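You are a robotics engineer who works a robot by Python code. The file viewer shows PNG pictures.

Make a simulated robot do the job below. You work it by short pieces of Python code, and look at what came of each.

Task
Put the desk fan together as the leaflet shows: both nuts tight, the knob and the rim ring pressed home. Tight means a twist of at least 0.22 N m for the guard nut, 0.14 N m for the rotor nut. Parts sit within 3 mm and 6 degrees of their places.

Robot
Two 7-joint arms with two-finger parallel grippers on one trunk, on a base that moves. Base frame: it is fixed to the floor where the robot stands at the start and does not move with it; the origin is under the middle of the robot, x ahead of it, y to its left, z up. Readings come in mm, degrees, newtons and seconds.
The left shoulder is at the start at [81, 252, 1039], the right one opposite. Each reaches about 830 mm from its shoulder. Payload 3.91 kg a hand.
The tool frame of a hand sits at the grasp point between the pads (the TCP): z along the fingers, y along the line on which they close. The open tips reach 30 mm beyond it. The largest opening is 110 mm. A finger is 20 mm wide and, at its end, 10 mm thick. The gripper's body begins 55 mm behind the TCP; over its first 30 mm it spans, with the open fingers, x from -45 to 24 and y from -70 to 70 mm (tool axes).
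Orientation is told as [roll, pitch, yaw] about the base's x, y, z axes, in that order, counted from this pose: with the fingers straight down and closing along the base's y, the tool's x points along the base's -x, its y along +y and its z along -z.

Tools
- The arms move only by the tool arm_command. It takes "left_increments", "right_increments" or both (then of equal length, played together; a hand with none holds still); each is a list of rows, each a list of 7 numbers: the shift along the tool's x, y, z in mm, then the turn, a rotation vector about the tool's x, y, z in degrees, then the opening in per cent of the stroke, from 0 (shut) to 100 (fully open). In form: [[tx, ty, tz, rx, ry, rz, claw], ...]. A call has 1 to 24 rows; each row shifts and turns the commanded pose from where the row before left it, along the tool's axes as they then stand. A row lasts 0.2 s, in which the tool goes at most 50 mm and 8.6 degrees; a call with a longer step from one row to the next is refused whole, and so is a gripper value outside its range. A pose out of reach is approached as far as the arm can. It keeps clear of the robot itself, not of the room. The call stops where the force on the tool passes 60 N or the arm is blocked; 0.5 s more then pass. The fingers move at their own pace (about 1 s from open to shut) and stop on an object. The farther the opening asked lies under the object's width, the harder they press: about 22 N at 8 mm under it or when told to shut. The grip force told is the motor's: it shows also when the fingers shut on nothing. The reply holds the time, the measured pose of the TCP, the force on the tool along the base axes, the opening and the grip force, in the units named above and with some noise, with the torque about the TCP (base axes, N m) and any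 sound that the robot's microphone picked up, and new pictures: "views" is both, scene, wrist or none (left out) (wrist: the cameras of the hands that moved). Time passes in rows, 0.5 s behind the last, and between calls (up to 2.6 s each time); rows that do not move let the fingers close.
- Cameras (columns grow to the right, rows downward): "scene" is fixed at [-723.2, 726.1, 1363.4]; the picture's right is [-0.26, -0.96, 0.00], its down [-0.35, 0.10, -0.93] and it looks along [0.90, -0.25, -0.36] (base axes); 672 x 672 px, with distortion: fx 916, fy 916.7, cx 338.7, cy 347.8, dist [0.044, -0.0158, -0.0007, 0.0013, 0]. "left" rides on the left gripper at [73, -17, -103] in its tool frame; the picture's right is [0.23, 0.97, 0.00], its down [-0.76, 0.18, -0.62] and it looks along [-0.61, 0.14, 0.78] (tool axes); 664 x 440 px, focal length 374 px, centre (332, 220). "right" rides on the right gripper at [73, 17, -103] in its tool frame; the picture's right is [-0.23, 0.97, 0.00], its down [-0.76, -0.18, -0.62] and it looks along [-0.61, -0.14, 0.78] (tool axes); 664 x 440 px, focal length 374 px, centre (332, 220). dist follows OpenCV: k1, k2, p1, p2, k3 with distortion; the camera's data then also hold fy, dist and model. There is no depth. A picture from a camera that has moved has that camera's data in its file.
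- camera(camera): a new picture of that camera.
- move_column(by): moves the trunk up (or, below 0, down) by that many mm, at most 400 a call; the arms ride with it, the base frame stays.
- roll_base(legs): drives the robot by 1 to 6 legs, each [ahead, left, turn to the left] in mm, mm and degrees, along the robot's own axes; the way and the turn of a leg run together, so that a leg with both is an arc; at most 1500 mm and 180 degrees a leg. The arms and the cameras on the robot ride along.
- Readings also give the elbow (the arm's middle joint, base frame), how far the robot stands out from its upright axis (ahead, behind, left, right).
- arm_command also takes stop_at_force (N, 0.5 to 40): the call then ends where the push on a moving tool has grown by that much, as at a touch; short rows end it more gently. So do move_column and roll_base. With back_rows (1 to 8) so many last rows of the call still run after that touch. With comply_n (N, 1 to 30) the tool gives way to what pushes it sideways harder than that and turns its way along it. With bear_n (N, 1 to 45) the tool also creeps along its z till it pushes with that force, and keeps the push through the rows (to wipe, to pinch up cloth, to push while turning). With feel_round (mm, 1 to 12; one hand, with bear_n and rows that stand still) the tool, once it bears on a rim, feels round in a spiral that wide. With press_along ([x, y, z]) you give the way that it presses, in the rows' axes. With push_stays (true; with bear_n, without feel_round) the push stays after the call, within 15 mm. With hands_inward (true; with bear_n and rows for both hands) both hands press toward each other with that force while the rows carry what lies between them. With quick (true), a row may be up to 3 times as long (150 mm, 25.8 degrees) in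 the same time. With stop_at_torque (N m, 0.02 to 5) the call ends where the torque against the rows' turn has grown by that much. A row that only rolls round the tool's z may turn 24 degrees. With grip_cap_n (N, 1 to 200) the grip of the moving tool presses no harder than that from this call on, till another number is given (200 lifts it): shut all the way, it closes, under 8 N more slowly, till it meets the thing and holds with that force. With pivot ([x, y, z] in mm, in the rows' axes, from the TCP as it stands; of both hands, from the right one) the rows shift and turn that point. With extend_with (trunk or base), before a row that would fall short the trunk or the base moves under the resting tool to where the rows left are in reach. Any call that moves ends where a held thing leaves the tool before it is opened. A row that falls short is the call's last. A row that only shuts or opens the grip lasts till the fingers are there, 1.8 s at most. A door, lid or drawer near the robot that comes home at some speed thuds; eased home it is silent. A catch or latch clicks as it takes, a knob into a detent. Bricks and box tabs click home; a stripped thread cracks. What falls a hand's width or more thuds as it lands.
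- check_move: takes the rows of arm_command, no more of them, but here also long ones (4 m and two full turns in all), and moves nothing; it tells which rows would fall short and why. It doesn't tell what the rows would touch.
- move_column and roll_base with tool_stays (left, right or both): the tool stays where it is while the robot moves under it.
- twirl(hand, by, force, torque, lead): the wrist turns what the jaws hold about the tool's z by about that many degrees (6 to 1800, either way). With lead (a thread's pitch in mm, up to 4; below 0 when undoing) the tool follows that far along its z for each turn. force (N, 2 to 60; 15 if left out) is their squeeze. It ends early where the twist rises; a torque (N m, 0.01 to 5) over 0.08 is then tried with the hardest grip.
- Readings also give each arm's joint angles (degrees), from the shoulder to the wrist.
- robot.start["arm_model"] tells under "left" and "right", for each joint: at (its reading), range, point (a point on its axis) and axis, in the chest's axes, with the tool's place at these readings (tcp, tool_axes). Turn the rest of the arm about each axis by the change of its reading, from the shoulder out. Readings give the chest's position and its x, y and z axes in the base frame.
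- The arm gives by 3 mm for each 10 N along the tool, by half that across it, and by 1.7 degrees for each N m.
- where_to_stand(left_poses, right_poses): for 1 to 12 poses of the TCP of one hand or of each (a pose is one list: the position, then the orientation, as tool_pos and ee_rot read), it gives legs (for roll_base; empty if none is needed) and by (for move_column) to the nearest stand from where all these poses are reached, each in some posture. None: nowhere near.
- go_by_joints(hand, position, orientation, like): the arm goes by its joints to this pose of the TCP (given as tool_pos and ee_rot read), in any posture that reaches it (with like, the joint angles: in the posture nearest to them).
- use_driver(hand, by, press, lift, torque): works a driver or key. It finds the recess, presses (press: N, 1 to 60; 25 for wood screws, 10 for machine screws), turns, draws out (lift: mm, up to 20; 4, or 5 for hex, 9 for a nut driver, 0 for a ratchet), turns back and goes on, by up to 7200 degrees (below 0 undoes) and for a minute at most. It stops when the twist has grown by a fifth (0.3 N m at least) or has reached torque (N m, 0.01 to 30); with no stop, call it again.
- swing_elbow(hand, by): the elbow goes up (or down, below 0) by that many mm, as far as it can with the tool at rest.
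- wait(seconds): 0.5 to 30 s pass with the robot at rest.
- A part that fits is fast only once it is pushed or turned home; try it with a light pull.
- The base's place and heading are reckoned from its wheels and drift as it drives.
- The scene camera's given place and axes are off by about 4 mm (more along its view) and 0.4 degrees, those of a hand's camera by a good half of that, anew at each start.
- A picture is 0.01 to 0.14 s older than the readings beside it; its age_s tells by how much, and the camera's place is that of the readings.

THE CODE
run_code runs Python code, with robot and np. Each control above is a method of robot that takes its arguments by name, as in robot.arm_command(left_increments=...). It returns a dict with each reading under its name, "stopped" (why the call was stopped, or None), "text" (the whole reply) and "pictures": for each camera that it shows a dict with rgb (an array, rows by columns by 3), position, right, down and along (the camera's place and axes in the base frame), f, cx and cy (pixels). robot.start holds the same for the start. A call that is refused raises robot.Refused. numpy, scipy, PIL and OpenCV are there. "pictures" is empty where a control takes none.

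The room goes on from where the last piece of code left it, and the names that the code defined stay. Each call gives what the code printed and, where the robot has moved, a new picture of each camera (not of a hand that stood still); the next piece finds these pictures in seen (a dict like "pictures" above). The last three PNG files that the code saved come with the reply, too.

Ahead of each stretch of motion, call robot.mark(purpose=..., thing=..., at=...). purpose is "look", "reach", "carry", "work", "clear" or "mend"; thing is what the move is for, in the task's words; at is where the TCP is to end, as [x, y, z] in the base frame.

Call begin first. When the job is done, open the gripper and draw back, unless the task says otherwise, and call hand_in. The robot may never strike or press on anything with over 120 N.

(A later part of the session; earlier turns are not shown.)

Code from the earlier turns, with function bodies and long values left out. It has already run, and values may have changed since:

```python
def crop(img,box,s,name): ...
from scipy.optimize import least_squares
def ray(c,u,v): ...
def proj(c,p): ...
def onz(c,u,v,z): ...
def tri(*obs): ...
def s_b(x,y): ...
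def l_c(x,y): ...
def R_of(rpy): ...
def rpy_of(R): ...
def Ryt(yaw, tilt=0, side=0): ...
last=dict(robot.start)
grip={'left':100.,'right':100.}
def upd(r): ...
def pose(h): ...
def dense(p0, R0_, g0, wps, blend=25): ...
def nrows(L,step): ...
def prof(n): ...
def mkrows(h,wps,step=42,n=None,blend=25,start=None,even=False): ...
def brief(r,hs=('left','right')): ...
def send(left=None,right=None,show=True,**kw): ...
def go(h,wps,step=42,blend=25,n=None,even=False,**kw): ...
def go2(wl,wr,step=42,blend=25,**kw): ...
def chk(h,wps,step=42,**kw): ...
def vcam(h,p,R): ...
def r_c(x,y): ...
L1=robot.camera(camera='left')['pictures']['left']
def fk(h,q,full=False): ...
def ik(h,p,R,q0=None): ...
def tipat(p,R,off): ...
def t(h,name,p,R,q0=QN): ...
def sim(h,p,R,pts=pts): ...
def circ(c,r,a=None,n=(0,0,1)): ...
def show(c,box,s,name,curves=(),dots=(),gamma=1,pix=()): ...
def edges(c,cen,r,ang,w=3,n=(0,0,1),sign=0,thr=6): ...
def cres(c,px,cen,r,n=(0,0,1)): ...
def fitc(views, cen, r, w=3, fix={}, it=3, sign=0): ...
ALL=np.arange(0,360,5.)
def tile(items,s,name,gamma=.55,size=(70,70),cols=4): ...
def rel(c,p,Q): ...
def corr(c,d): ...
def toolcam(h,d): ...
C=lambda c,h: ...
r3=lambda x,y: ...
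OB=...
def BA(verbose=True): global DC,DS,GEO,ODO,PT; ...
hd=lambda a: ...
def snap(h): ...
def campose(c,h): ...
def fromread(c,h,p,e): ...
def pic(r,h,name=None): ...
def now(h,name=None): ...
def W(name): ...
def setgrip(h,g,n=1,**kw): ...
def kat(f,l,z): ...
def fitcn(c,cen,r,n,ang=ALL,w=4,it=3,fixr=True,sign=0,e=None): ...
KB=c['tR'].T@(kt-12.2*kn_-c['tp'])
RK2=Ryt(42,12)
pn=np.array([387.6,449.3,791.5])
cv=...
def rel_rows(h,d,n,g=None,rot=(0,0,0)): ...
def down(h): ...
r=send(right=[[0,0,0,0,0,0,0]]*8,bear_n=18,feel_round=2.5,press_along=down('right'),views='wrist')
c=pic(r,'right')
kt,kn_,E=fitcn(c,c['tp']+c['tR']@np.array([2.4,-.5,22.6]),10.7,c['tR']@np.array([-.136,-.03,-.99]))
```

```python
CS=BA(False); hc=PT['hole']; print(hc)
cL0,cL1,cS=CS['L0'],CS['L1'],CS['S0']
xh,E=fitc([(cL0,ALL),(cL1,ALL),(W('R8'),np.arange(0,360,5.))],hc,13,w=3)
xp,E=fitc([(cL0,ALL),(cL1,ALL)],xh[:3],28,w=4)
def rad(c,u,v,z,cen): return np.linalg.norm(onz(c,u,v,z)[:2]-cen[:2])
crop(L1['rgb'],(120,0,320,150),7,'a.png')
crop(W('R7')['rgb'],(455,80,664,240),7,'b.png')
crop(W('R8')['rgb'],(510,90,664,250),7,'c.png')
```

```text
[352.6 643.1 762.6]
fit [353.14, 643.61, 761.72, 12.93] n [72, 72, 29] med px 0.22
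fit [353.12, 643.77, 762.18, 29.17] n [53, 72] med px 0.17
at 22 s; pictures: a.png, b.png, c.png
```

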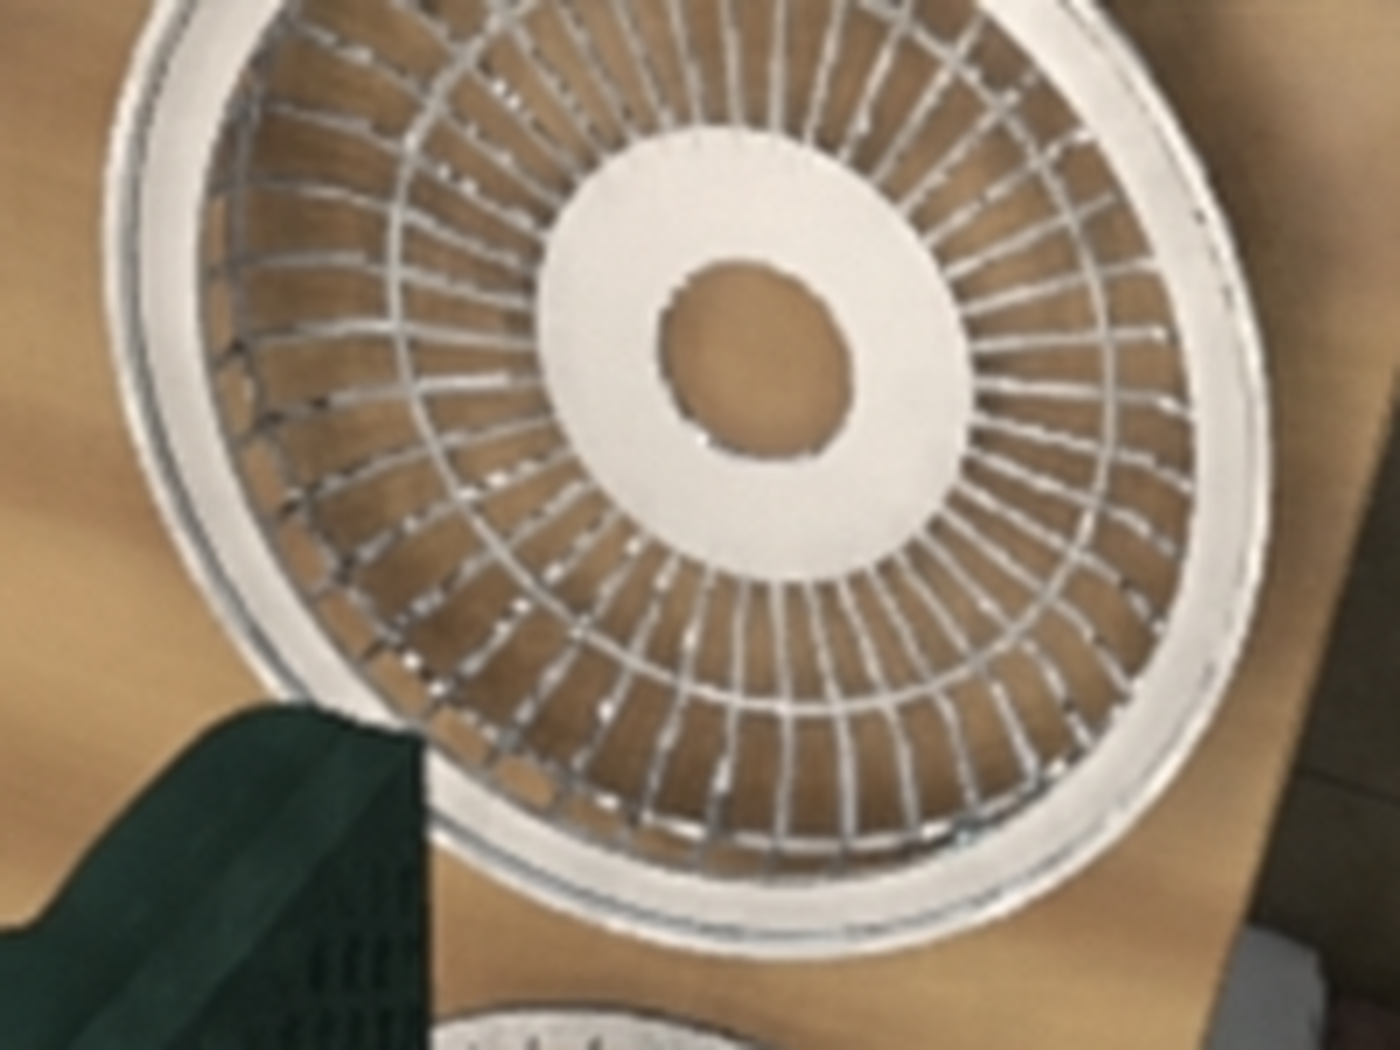

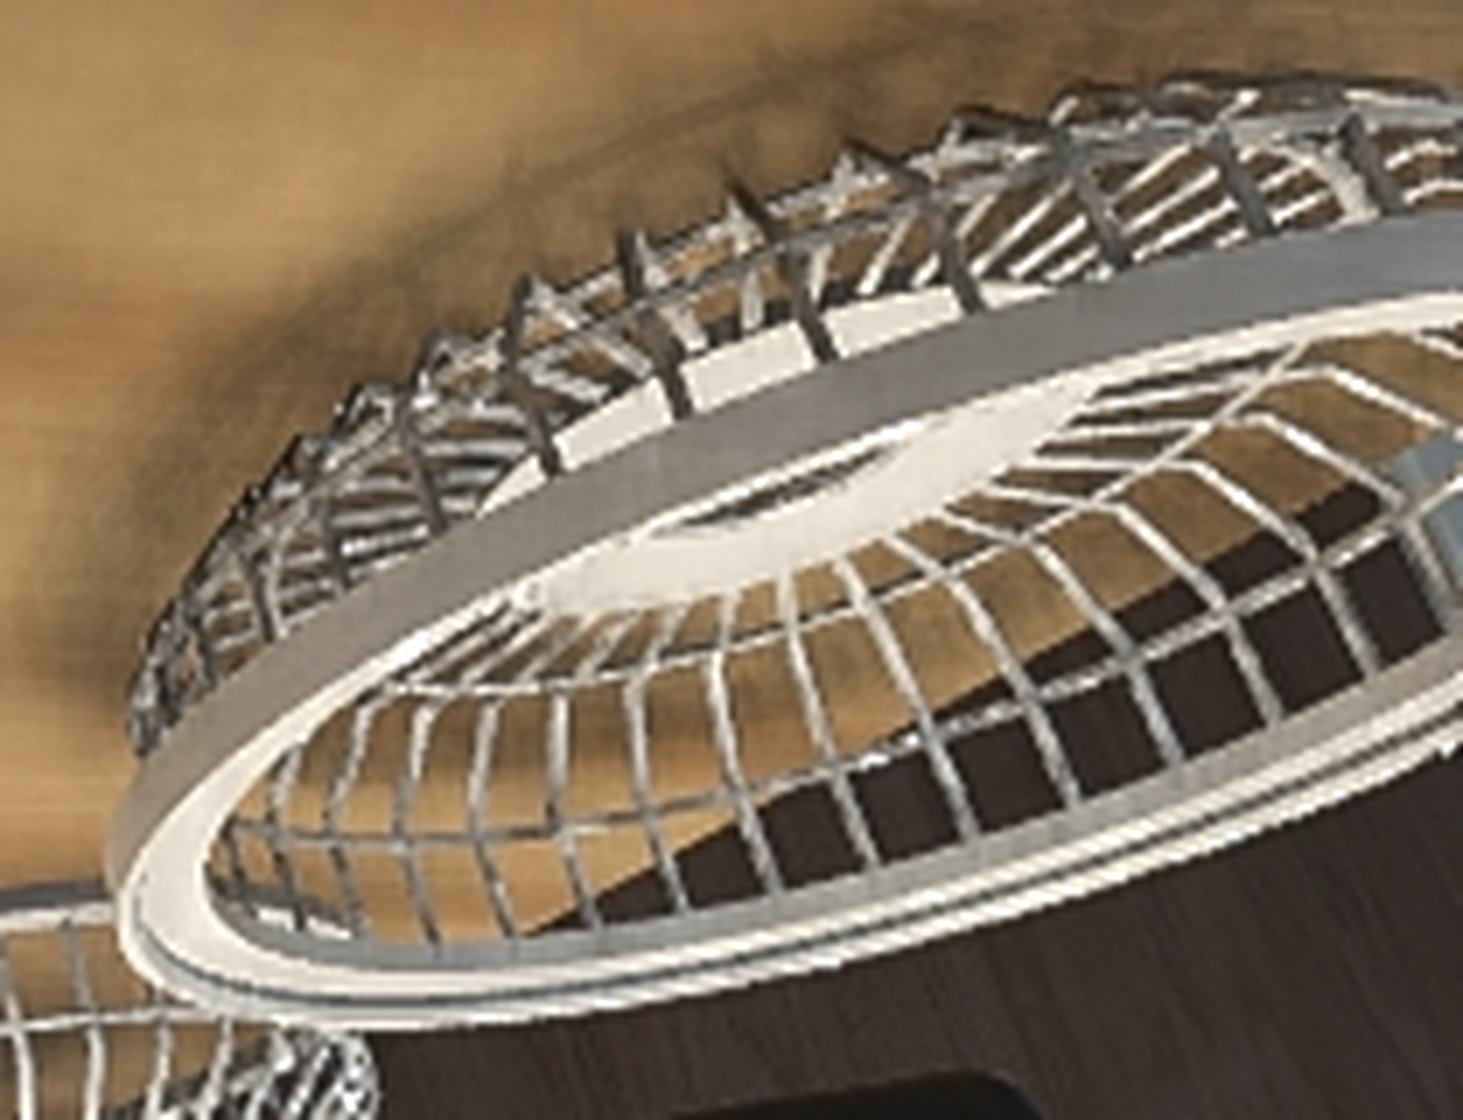

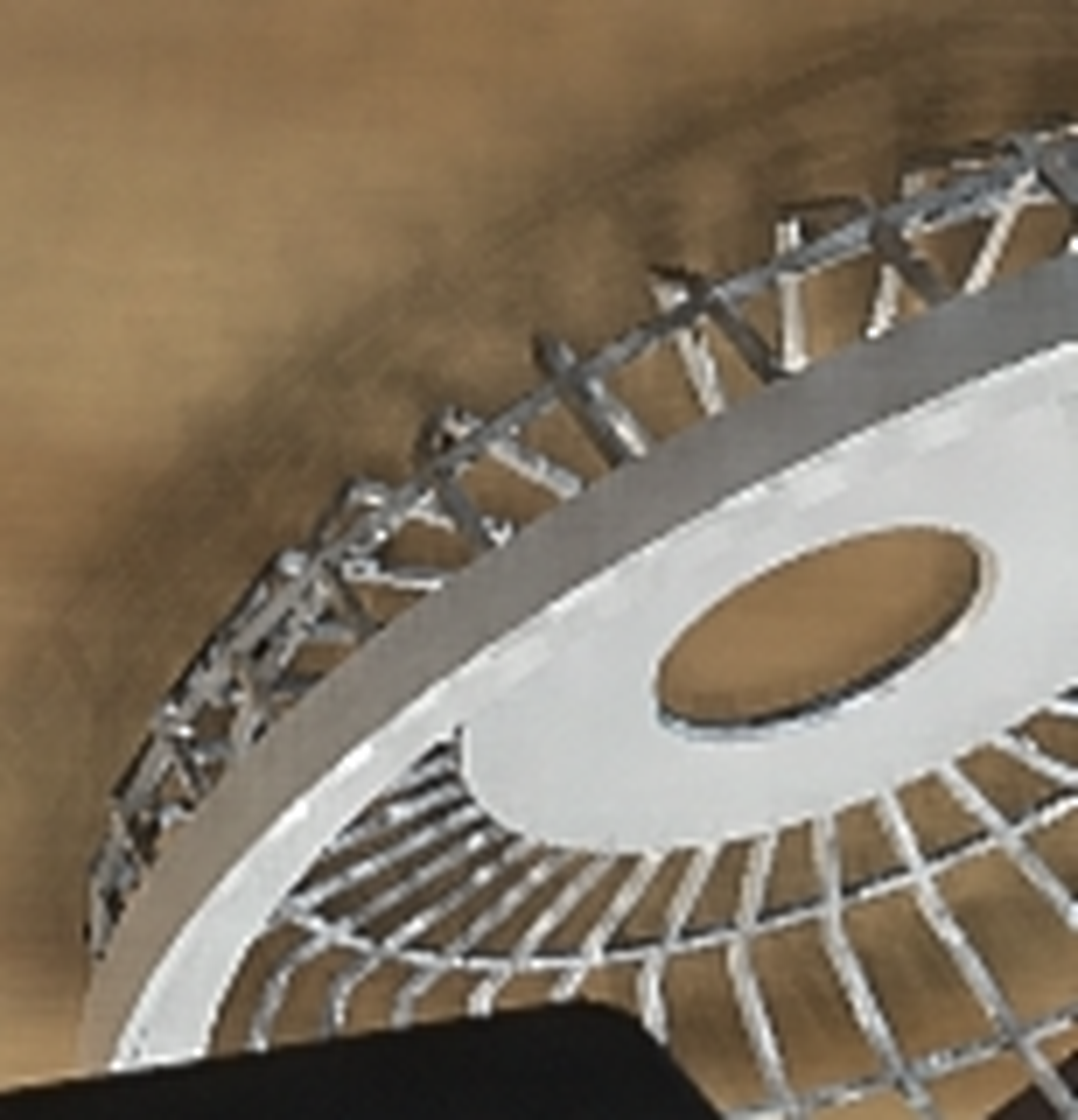

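```python
cen=np.array([353.1,643.7])
def fitpts(obs,x0,fix={}):
    x=np.array(x0,float); free=[i for i in range(4) if i not in fix]
    for i,v in fix.items(): x[i]=v
    def f(y):
        z=x.copy();z[free]=y; return np.concatenate([cres(c,np.array(e,float),z[:3],z[3]) for c,e in obs])
    s=least_squares(f,x[free],diff_step=1e-5); x[free]=s.x; print(x.round(2).tolist(),s.fun.round(1)); return x
a7=lambda L:[(120+x/7-.5,y/7-.5) for x,y in L]; b7=lambda L:[(455+x/7-.5,80+y/7-.5) for x,y in L]
F={0:cen[0],1:cen[1]}
xo=fitpts([(cL1,a7([(102,250),(800,960),(1271,460),(1130,60)])),(W('R7'),b7([(400,1030),(900,950),(1300,800),(200,1000)]))],[*cen,795,70],F)
xi=fitpts([(cL1,a7([(197,280),(800,880),(1195,450),(1000,20)])),(W('R7'),b7([(500,968),(900,890),(1300,735)]))],[*cen,793,60],F)
xo2=fitpts([(W('R7'),b7([(500,513),(900,333),(1300,233)]))],[*cen,788,70],{**F,3:xo[3]})
xi2=fitpts([(W('R7'),b7([(500,938),(900,856),(1300,702)]))],[*cen,788,70],{**F,3:xi[3]})
cv=[circ(x[:3],x[3]) for x in(xo,xi,xo2,xi2)]
show(W('R7'),(455,80,664,240),7,'a.png',cv)
show(cL1,(120,0,320,150),7,'b.png',cv)
# front guard
xc,E=fitc([(cL0,ALL),(cL1,ALL),(cS,ALL)],PT['cap'],20,w=3)
xf,E=fitc([(cL0,np.arange(130,250,3.)),(cL1,np.arange(120,260,3.)),(W('R4'),np.arange(190,300,3.))],[*xc[:2],762,],68,w=4,fix={0:xc[0],1:xc[1]})
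show(W('R4'),(520,140,664,250),9,'c.png',[circ(xc[:3],xc[3]),circ(xf[:3],xf[3])])
```

```text
[353.1, 643.7, 795.57, 71.59] [ 0.3 -0.1 -0.6 -0.1 -0.8 -1.4  0.8  1.1]
[353.1, 643.7, 791.93, 62.02] [ 0.4  0.8 -0.2 -0.7 -0.8 -0.6  0.6]
[353.1, 643.7, 788.9, 71.59] [ 1.3 -0.8 -0.4]
[353.1, 643.7, 788.52, 62.02] [-0.3 -0.   0.3]
fit [509.05, 713.83, 807.25, 20.91] n [67, 70, 66] med px 0.46
fit [509.05, 713.83, 764.19, 68.1] n [39, 42, 2] med px 0.27
at 22 s; pictures: a.png, b.png, c.png
```

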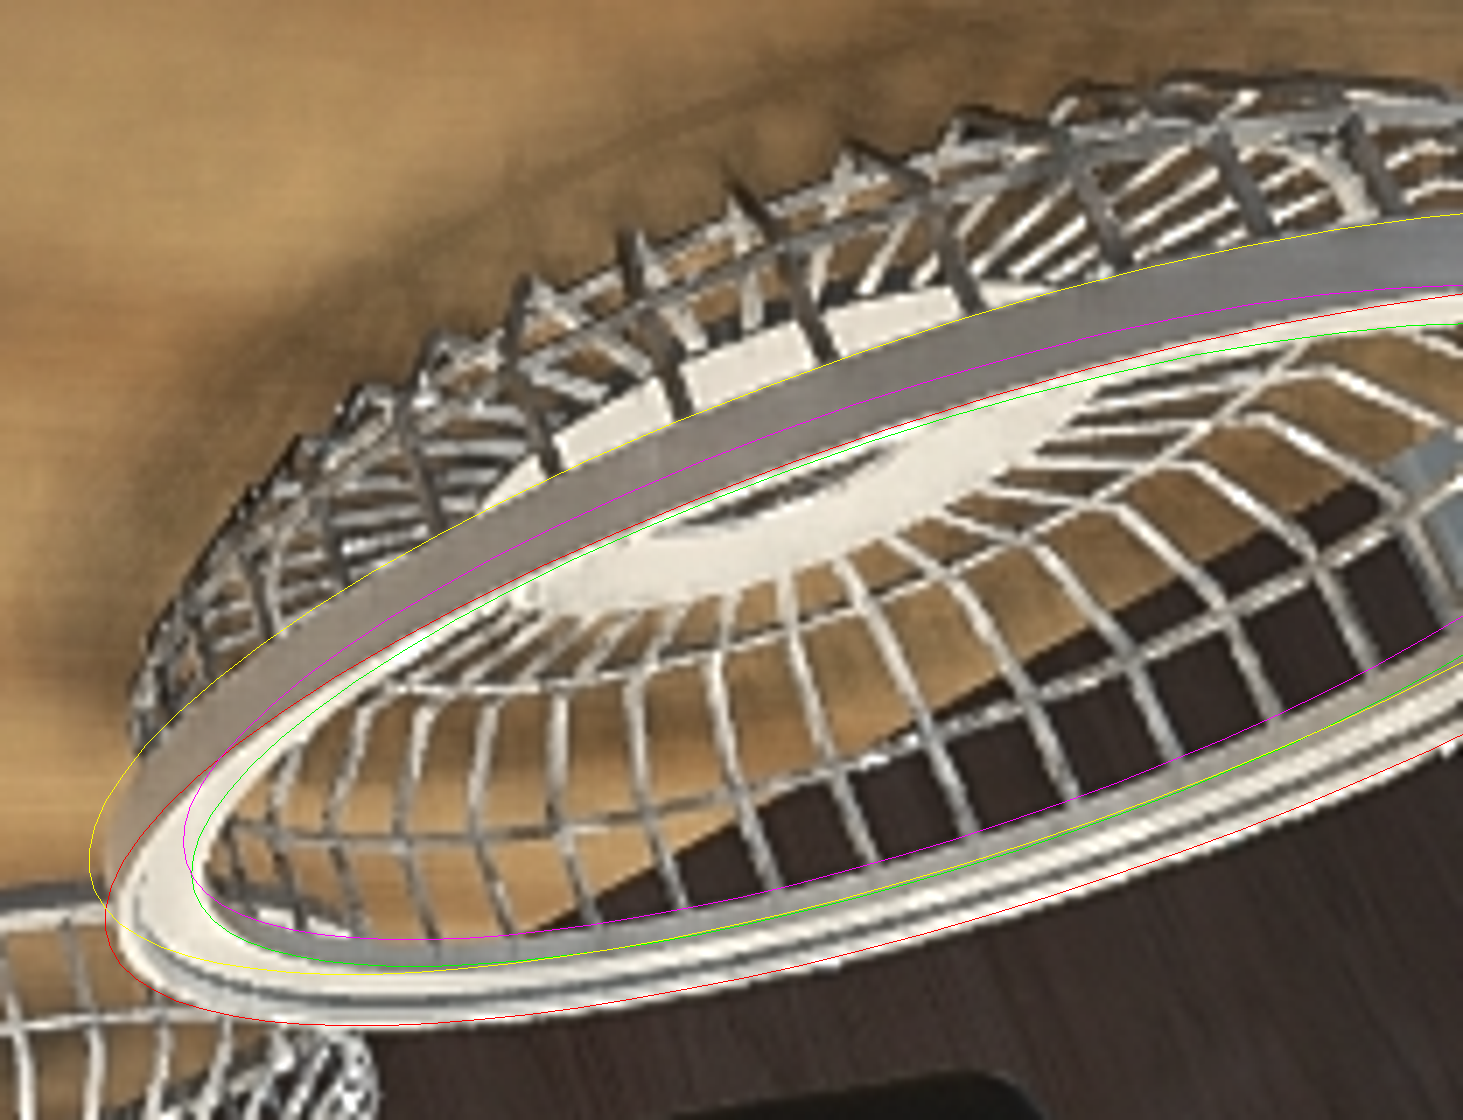

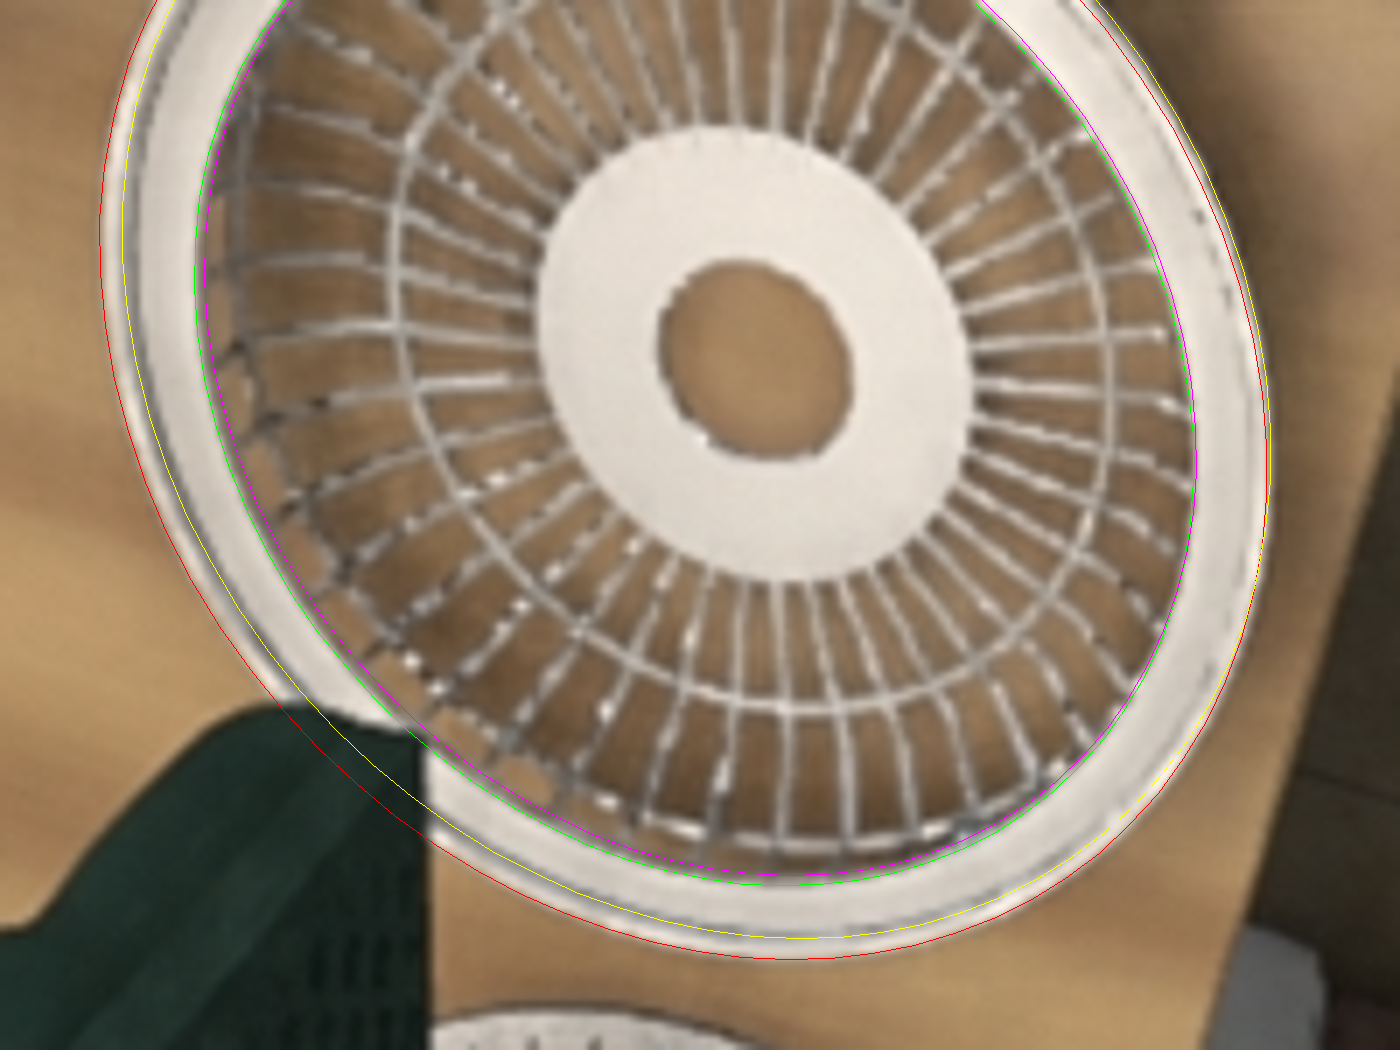

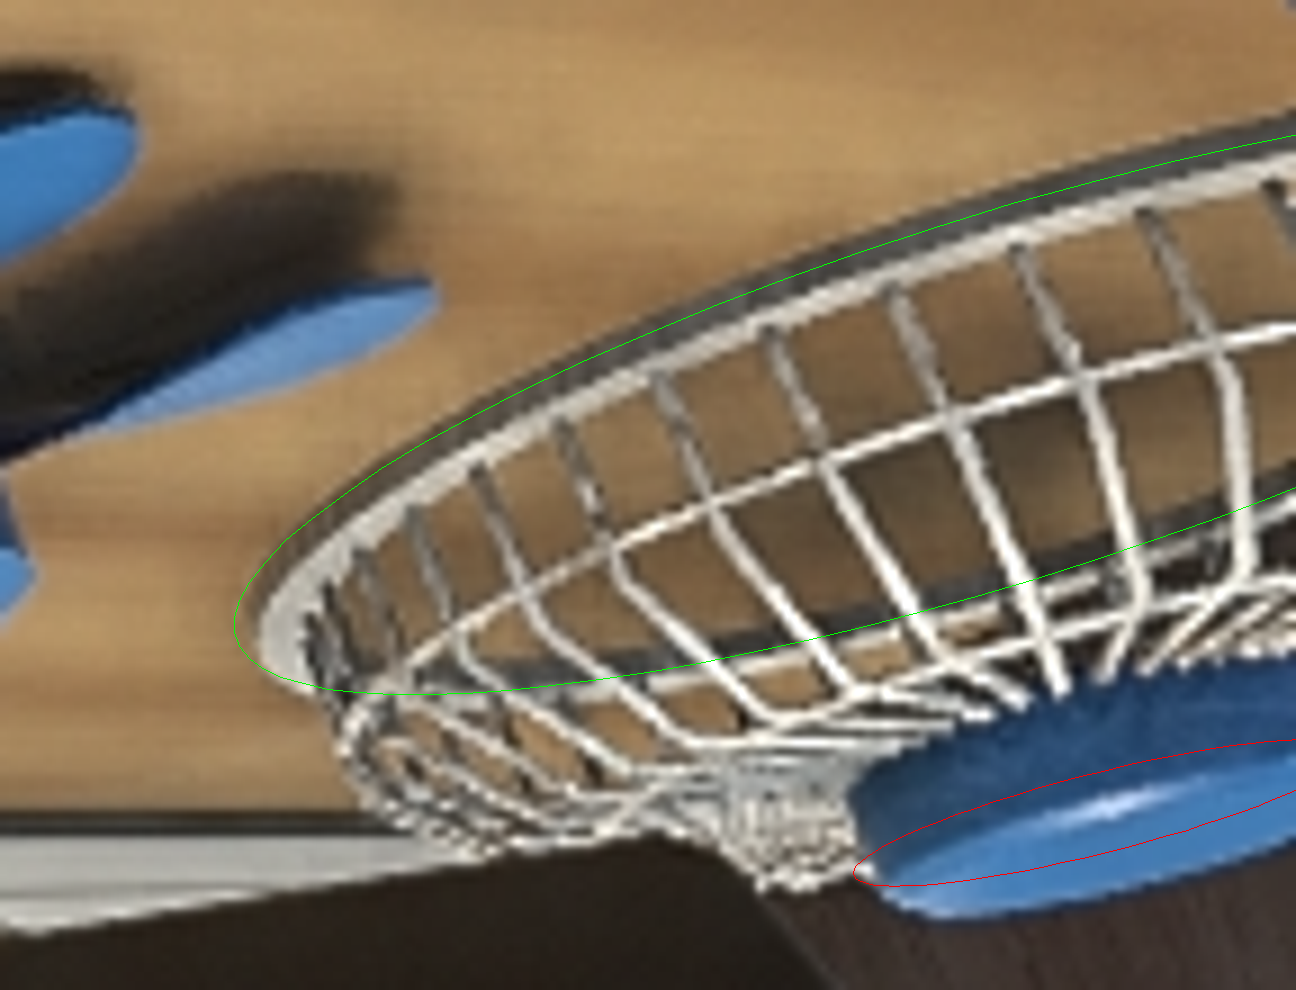

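```python
p,R=pose('right')
robot.mark(purpose="clear",thing="knob",at=[590,40,1010])
setgrip('right',33,show=False)
r=go('right',[(p-R[:,2]*22-8*hd(42),R,33),(p+[-5,-60,110],Ryt(35,8),40),([470,230,1000],Ryt(25,5),50),([590,40,1010],Ryt(-5,0),52)],step=44,blend=22,views='wrist')
c=pic(r,'right','R9')
crop(snap('scene')['rgb'],(250,330,380,470),8,'b.png')
RG=Ryt(20); gp=np.r_[cen,0]+66.5*hd(110)
print(ik('left',gp+[0,0,900],RG,[131,70,-105,107,89,-80,25]))
```

```text
t 27.0 stopped: None
  right pos [591.8, 40.1, 1008.9] rot [0.0, 0.0, -5.1] F [0.1, -0.5, -0.1] T [-0.03, 0.01, -0.04] w 57.8 gf 0.0 
     q [138.4, 65.9, -75.1, 127.2, 113.1, -108.4, 98.6] elbow [582.2, -247.8, 1092.1]
  >> right joints allow a turn about the tool's z of: [70.0, -270.0]
(array([ 139.5,   75.9, -100.2,  110.6,   95.5,  -93.7,   26.8]), np.float64(4.305387300317343e-05))
at 27 s; pictures: scene, right, b.png
```

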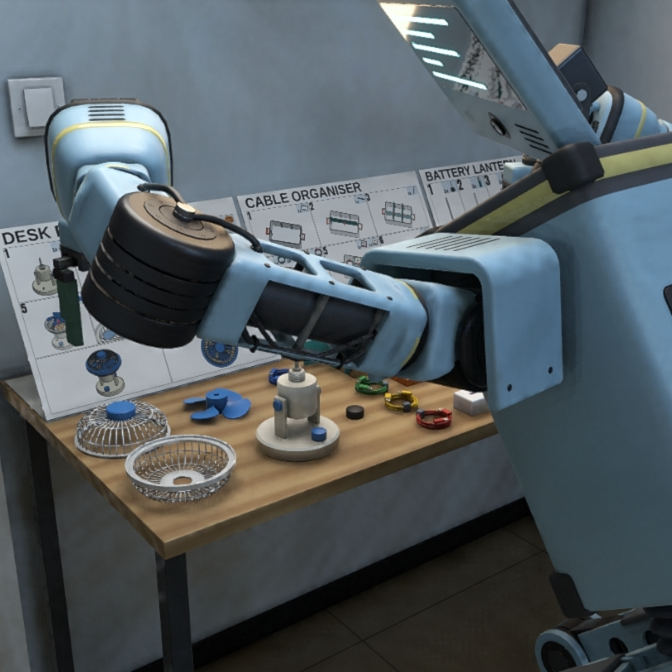

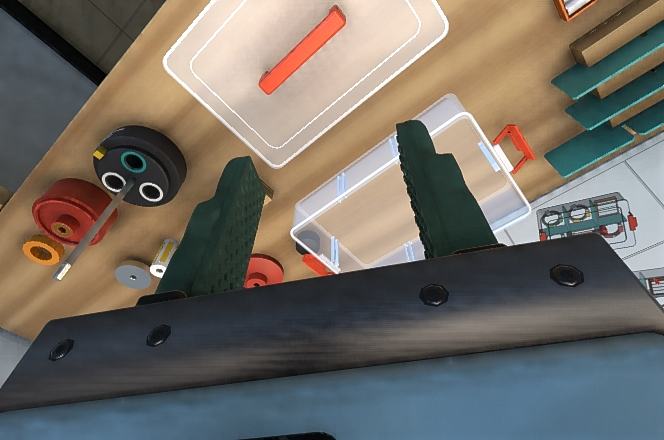

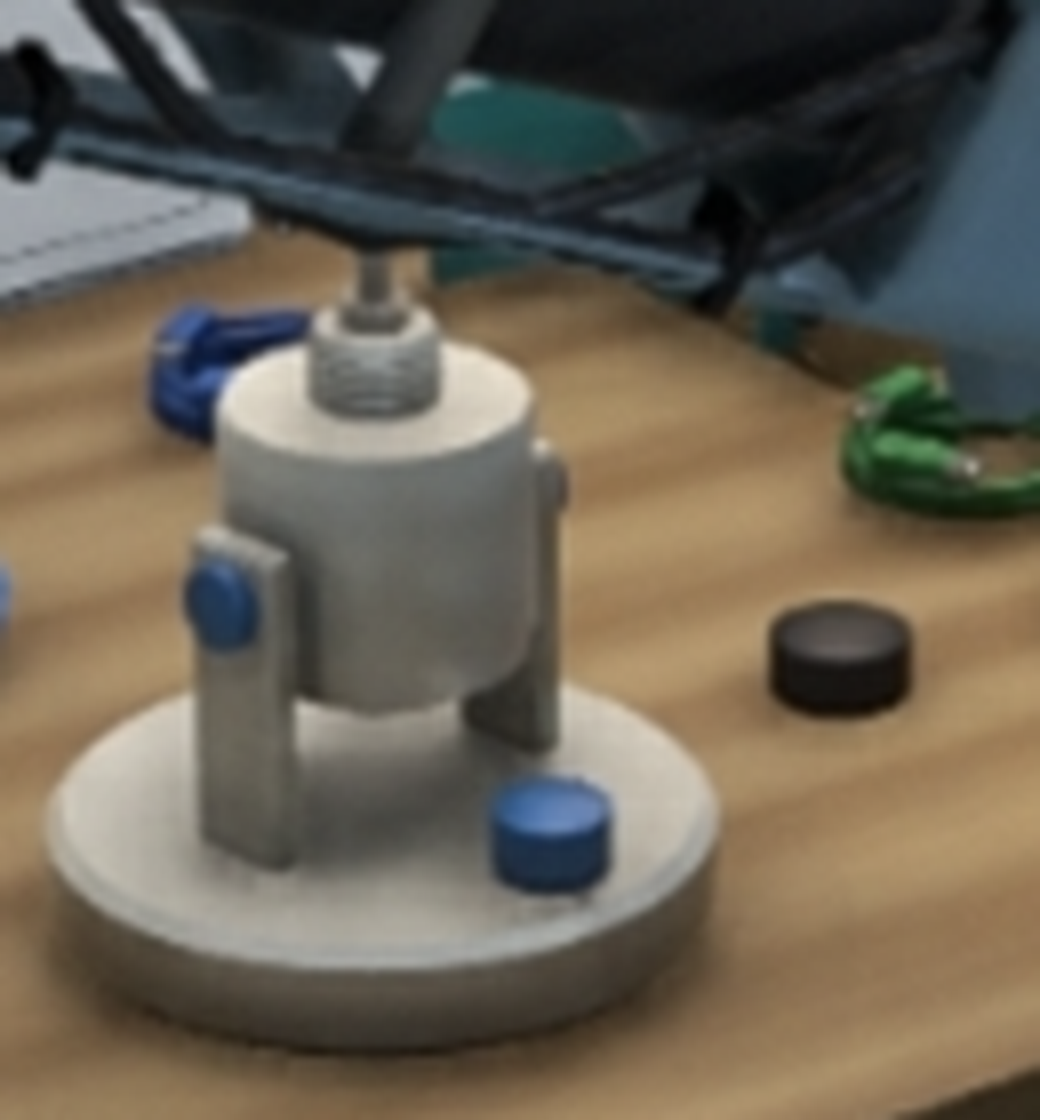

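```python
q0=np.array(last['left_joint angles']); tp=gp+[0,0,915]-20*hd(20)
q1,e=ik('left',tp,RG,[131,70,-105,107,89,-80,25]); print(q1)
for a in np.linspace(0,1,9):
    p,R,P_=fk('left',q0+(q1-q0)*a,True); print(p,rpy_of(R),P_[3])
OB['teal']['R9']=(133,160.5);OB['white']['R9']=(151,191.5);OB['red']['R9']=(62.5,229);OB['grey']['R9']=(134,277)
OB['nut']={'R9':(41.5,251.5),'R2':r_c(346,471)}
OB['rod']={'R9':(58.5,275),'R2':r_c(352,476),'R1':r_c(1508,40)}
CS=BA(False); print({k:PT[k] for k in('nut','rod','red','grey')})
c=W('R9'); x,E=fitc([(c,ALL),(CS['R1'],np.arange(100,300,5.))],PT['nut'],19,w=3)
show(c,(0,170,130,300),8,'a.png',[circ(x[:3],x[3])],[PT['rod'],PT['red']])
```

```text
[141.1  78.9 -98.6 114.   96.7 -96.6  27.5]
[ 271.6  702.6 1036.9] [-0.  -0.1 27.7] [ -29.7  677.2 1162.5]
[ 244.8  722.5 1019.5] [-1.8 -0.7 32.5] [ -56.9  674.1 1141.6]
[229.5 732.9 995.7] [-4.3 -0.7 35.2] [ -73.2  674.  1115.5]
[227.4 735.  969.7] [-6.8 -0.3 35.8] [ -77.8  677.2 1088.7]
[237.3 730.4 945.9] [-8.6  0.  34.4] [ -71.4  683.2 1065.5]
[255.4 721.6 927.6] [-9.2  0.2 31.5] [ -56.3  690.9 1049.8]
[276.8 711.2 916.4] [-8.   0.1 27.6] [ -35.8  699.  1044.1]
[296.8 702.7 912.4] [-5.  -0.  23.6] [ -13.9  705.7 1049.7]
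[311.6 699.3 915. ] [-0. -0. 20.] [   5.5  709.7 1066. ]
{'nut': array([ 708.2, -371.8,  782.5]), 'rod': array([ 648.3, -186.7,  929.5]), 'red': array([ 675.3, -294.9,  804.9]), 'grey': array([ 787.3, -299.9,  775.9])}
fit [709.63, -373.97, 782.9, 20.22] n [72, 30] med px 0.15
at 27 s; pictures: a.png
```

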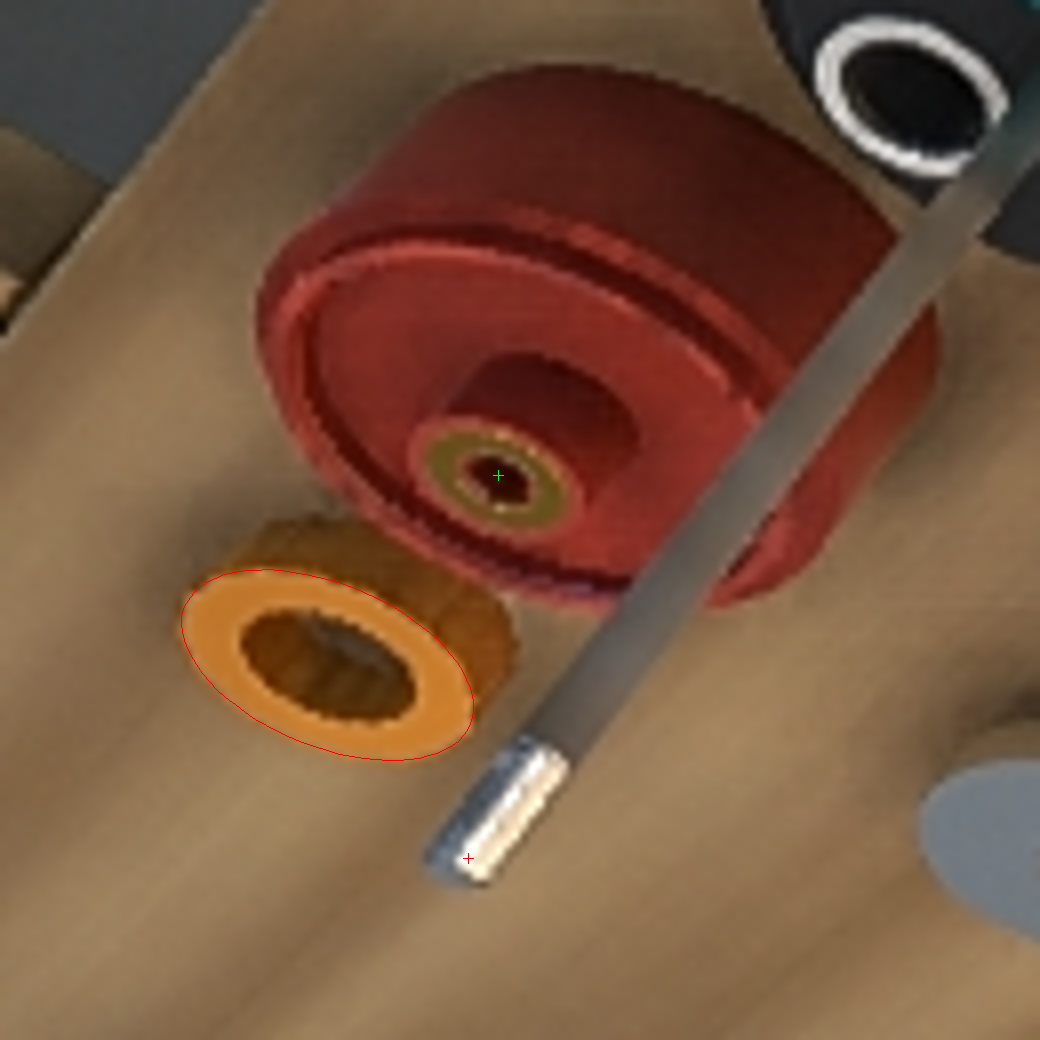

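```python
robot.mark(purpose="reach",thing="rear guard",at=(gp+[0,0,815.5]).tolist())
r=upd(robot.go_by_joints(hand='left',position=tp.tolist(),orientation=[0,0,20],like=q1.tolist())); brief(r)
c=now('left','L2')
show(c,(0,0,664,330),2.3,'a.png',[circ(x_[:3],x_[3]) for x_ in(xo,xi,xh)])
```

```text
t 32.1 stopped: None
  left pos [311.7, 699.3, 912.6] rot [-0.2, 0.3, 20.0] F [-0.6, -0.7, -0.9] T [0.02, 0.01, 0.0] w 109.8 gf 0.0 
     q [126.0, 79.0, -82.5, 113.8, 95.0, -99.3, 27.4] elbow [6.0, 709.0, 1052.2]
  right pos [591.6, 39.2, 1009.2] rot [-0.1, 0.1, -5.0] F [-0.2, 0.1, 0.4] T [0.0, -0.05, -0.03] w 57.8 gf 0.1 
     q [138.6, 66.0, -76.2, 127.4, 112.8, -107.8, 98.4] elbow [583.1, -251.7, 1093.9]
at 32 s; pictures: scene, left, a.png
```

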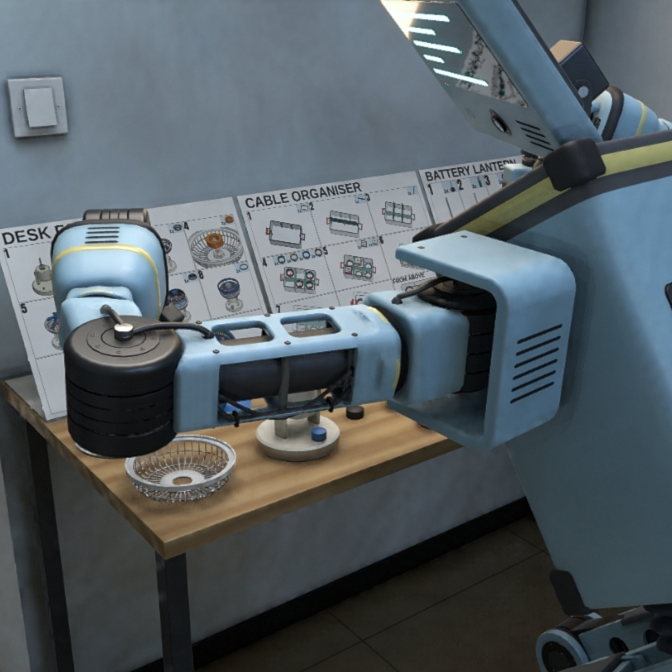

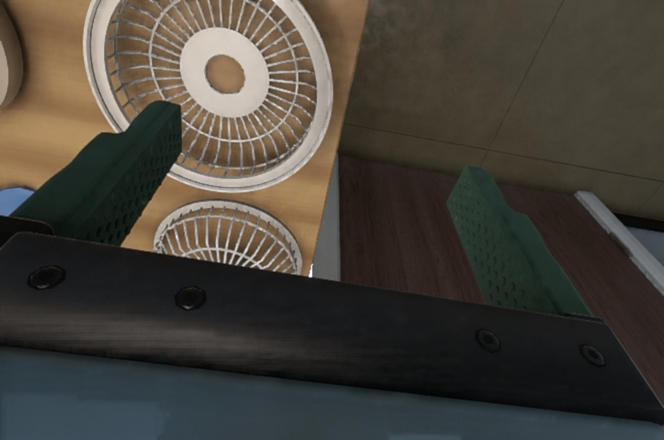

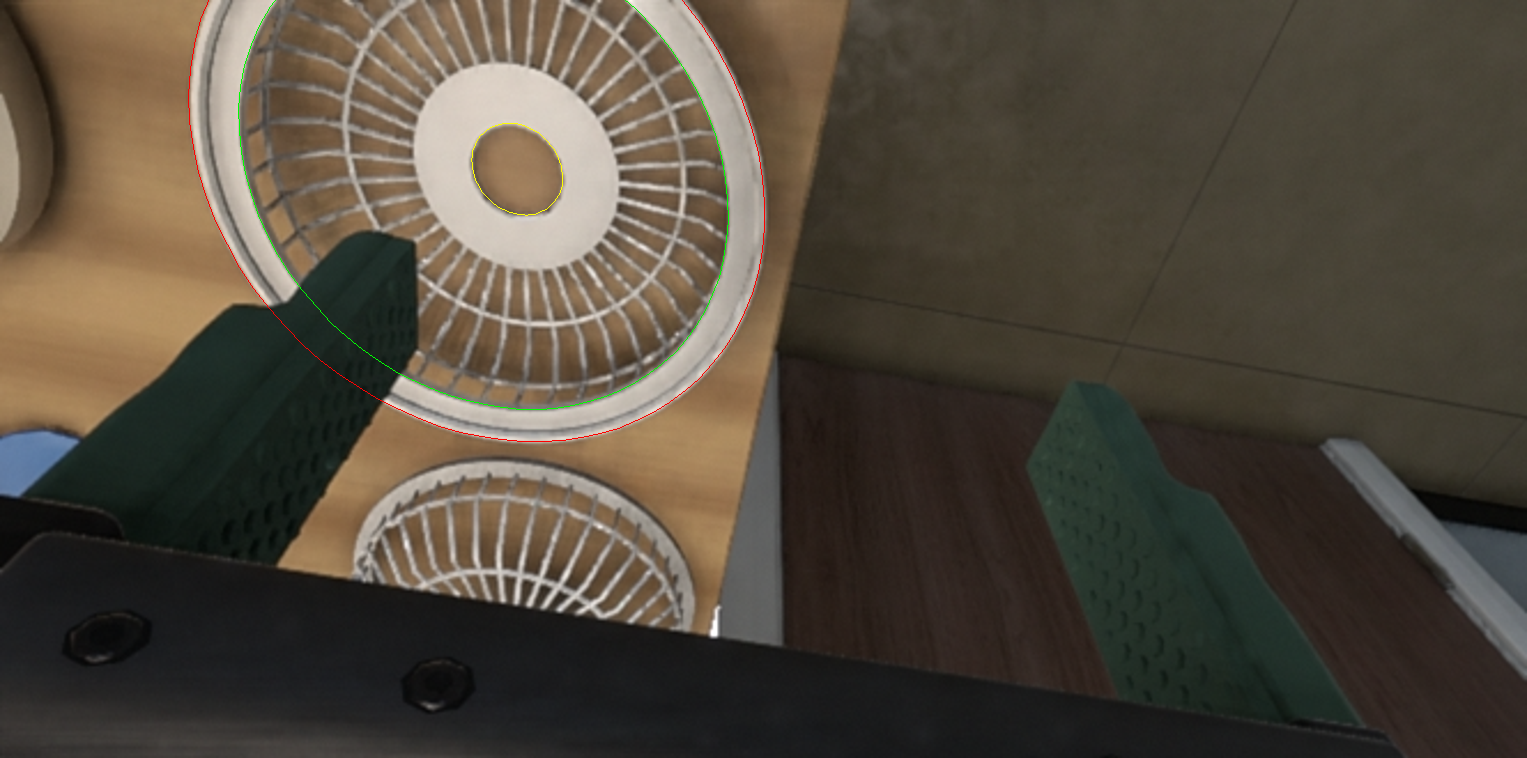

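```python
sc=np.mean([snap('scene')['rgb'].astype(float) for i in range(5)],0).astype(np.uint8)
crop(sc,(165,200,265,330),9,'b.png')
c=W('L2'); xo_,E=fitc([(c,np.arange(0,360,3.))],xo[:3],xo[3],w=2,fix={2:795.5}); xh_,E=fitc([(c,ALL)],xh[:3],13,w=2,fix={2:762.2})
gp=np.r_[xo_[:2],0]+66.3*hd(110)
RN=Ryt(-35)
robot.mark(purpose="reach",thing="rear guard and guard nut",at=(gp+[0,0,815.5]).tolist())
r=go2([(gp+[0,0,850],RG,24),(gp+[0,0,816],RG,24)],[([650,-190,1015],Ryt(-22),55),([682,-335,995],RN,55),([694,-365,895],RN,55)],views='wrist')
cl=pic(r,'left','L3');cr=pic(r,'right','R10')
show(cl,(60,0,460,260),3.5,'a.png',[circ(x_[:3],x_[3]) for x_ in(xo_,xi,xh_)])
```

```text
fit [353.33, 644.19, 795.5, 71.7] n [77] med px 0.16
fit [353.57, 643.89, 762.2, 13.06] n [72] med px 0.16
t 34.7 stopped: None
  left pos [322.8, 704.0, 882.0] rot [-0.1, -0.1, 20.0] F [0.4, -0.2, 0.4] T [0.0, -0.01, 0.0] w 66.4 gf 0.0 
     q [119.9, 77.8, -81.5, 112.5, 91.3, -94.9, 27.1] elbow [14.7, 711.9, 1044.8]
  right pos [626.0, -99.5, 1013.7] rot [0.0, -0.1, -15.4] F [-0.3, 0.8, 0.1] T [0.03, 0.0, 0.0] w 58.9 gf 0.1 
     q [136.2, 88.3, -71.8, 123.8, 108.8, -115.2, 82.8] elbow [496.5, -341.6, 1065.1]
  >> right hand out of reach, approached as far as the arm can: row 6 (row 6: joint 1, 6 at its end (1 is at the shoulder); short by 28.0 mm and 2.0 degrees) | left joints allow a turn about the tool's z of: [200.0, -140.0] | right joints allow a turn about the tool's z of: [90.0, -250.0]
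at 35 s; pictures: scene, right, left, b.png, a.png
```

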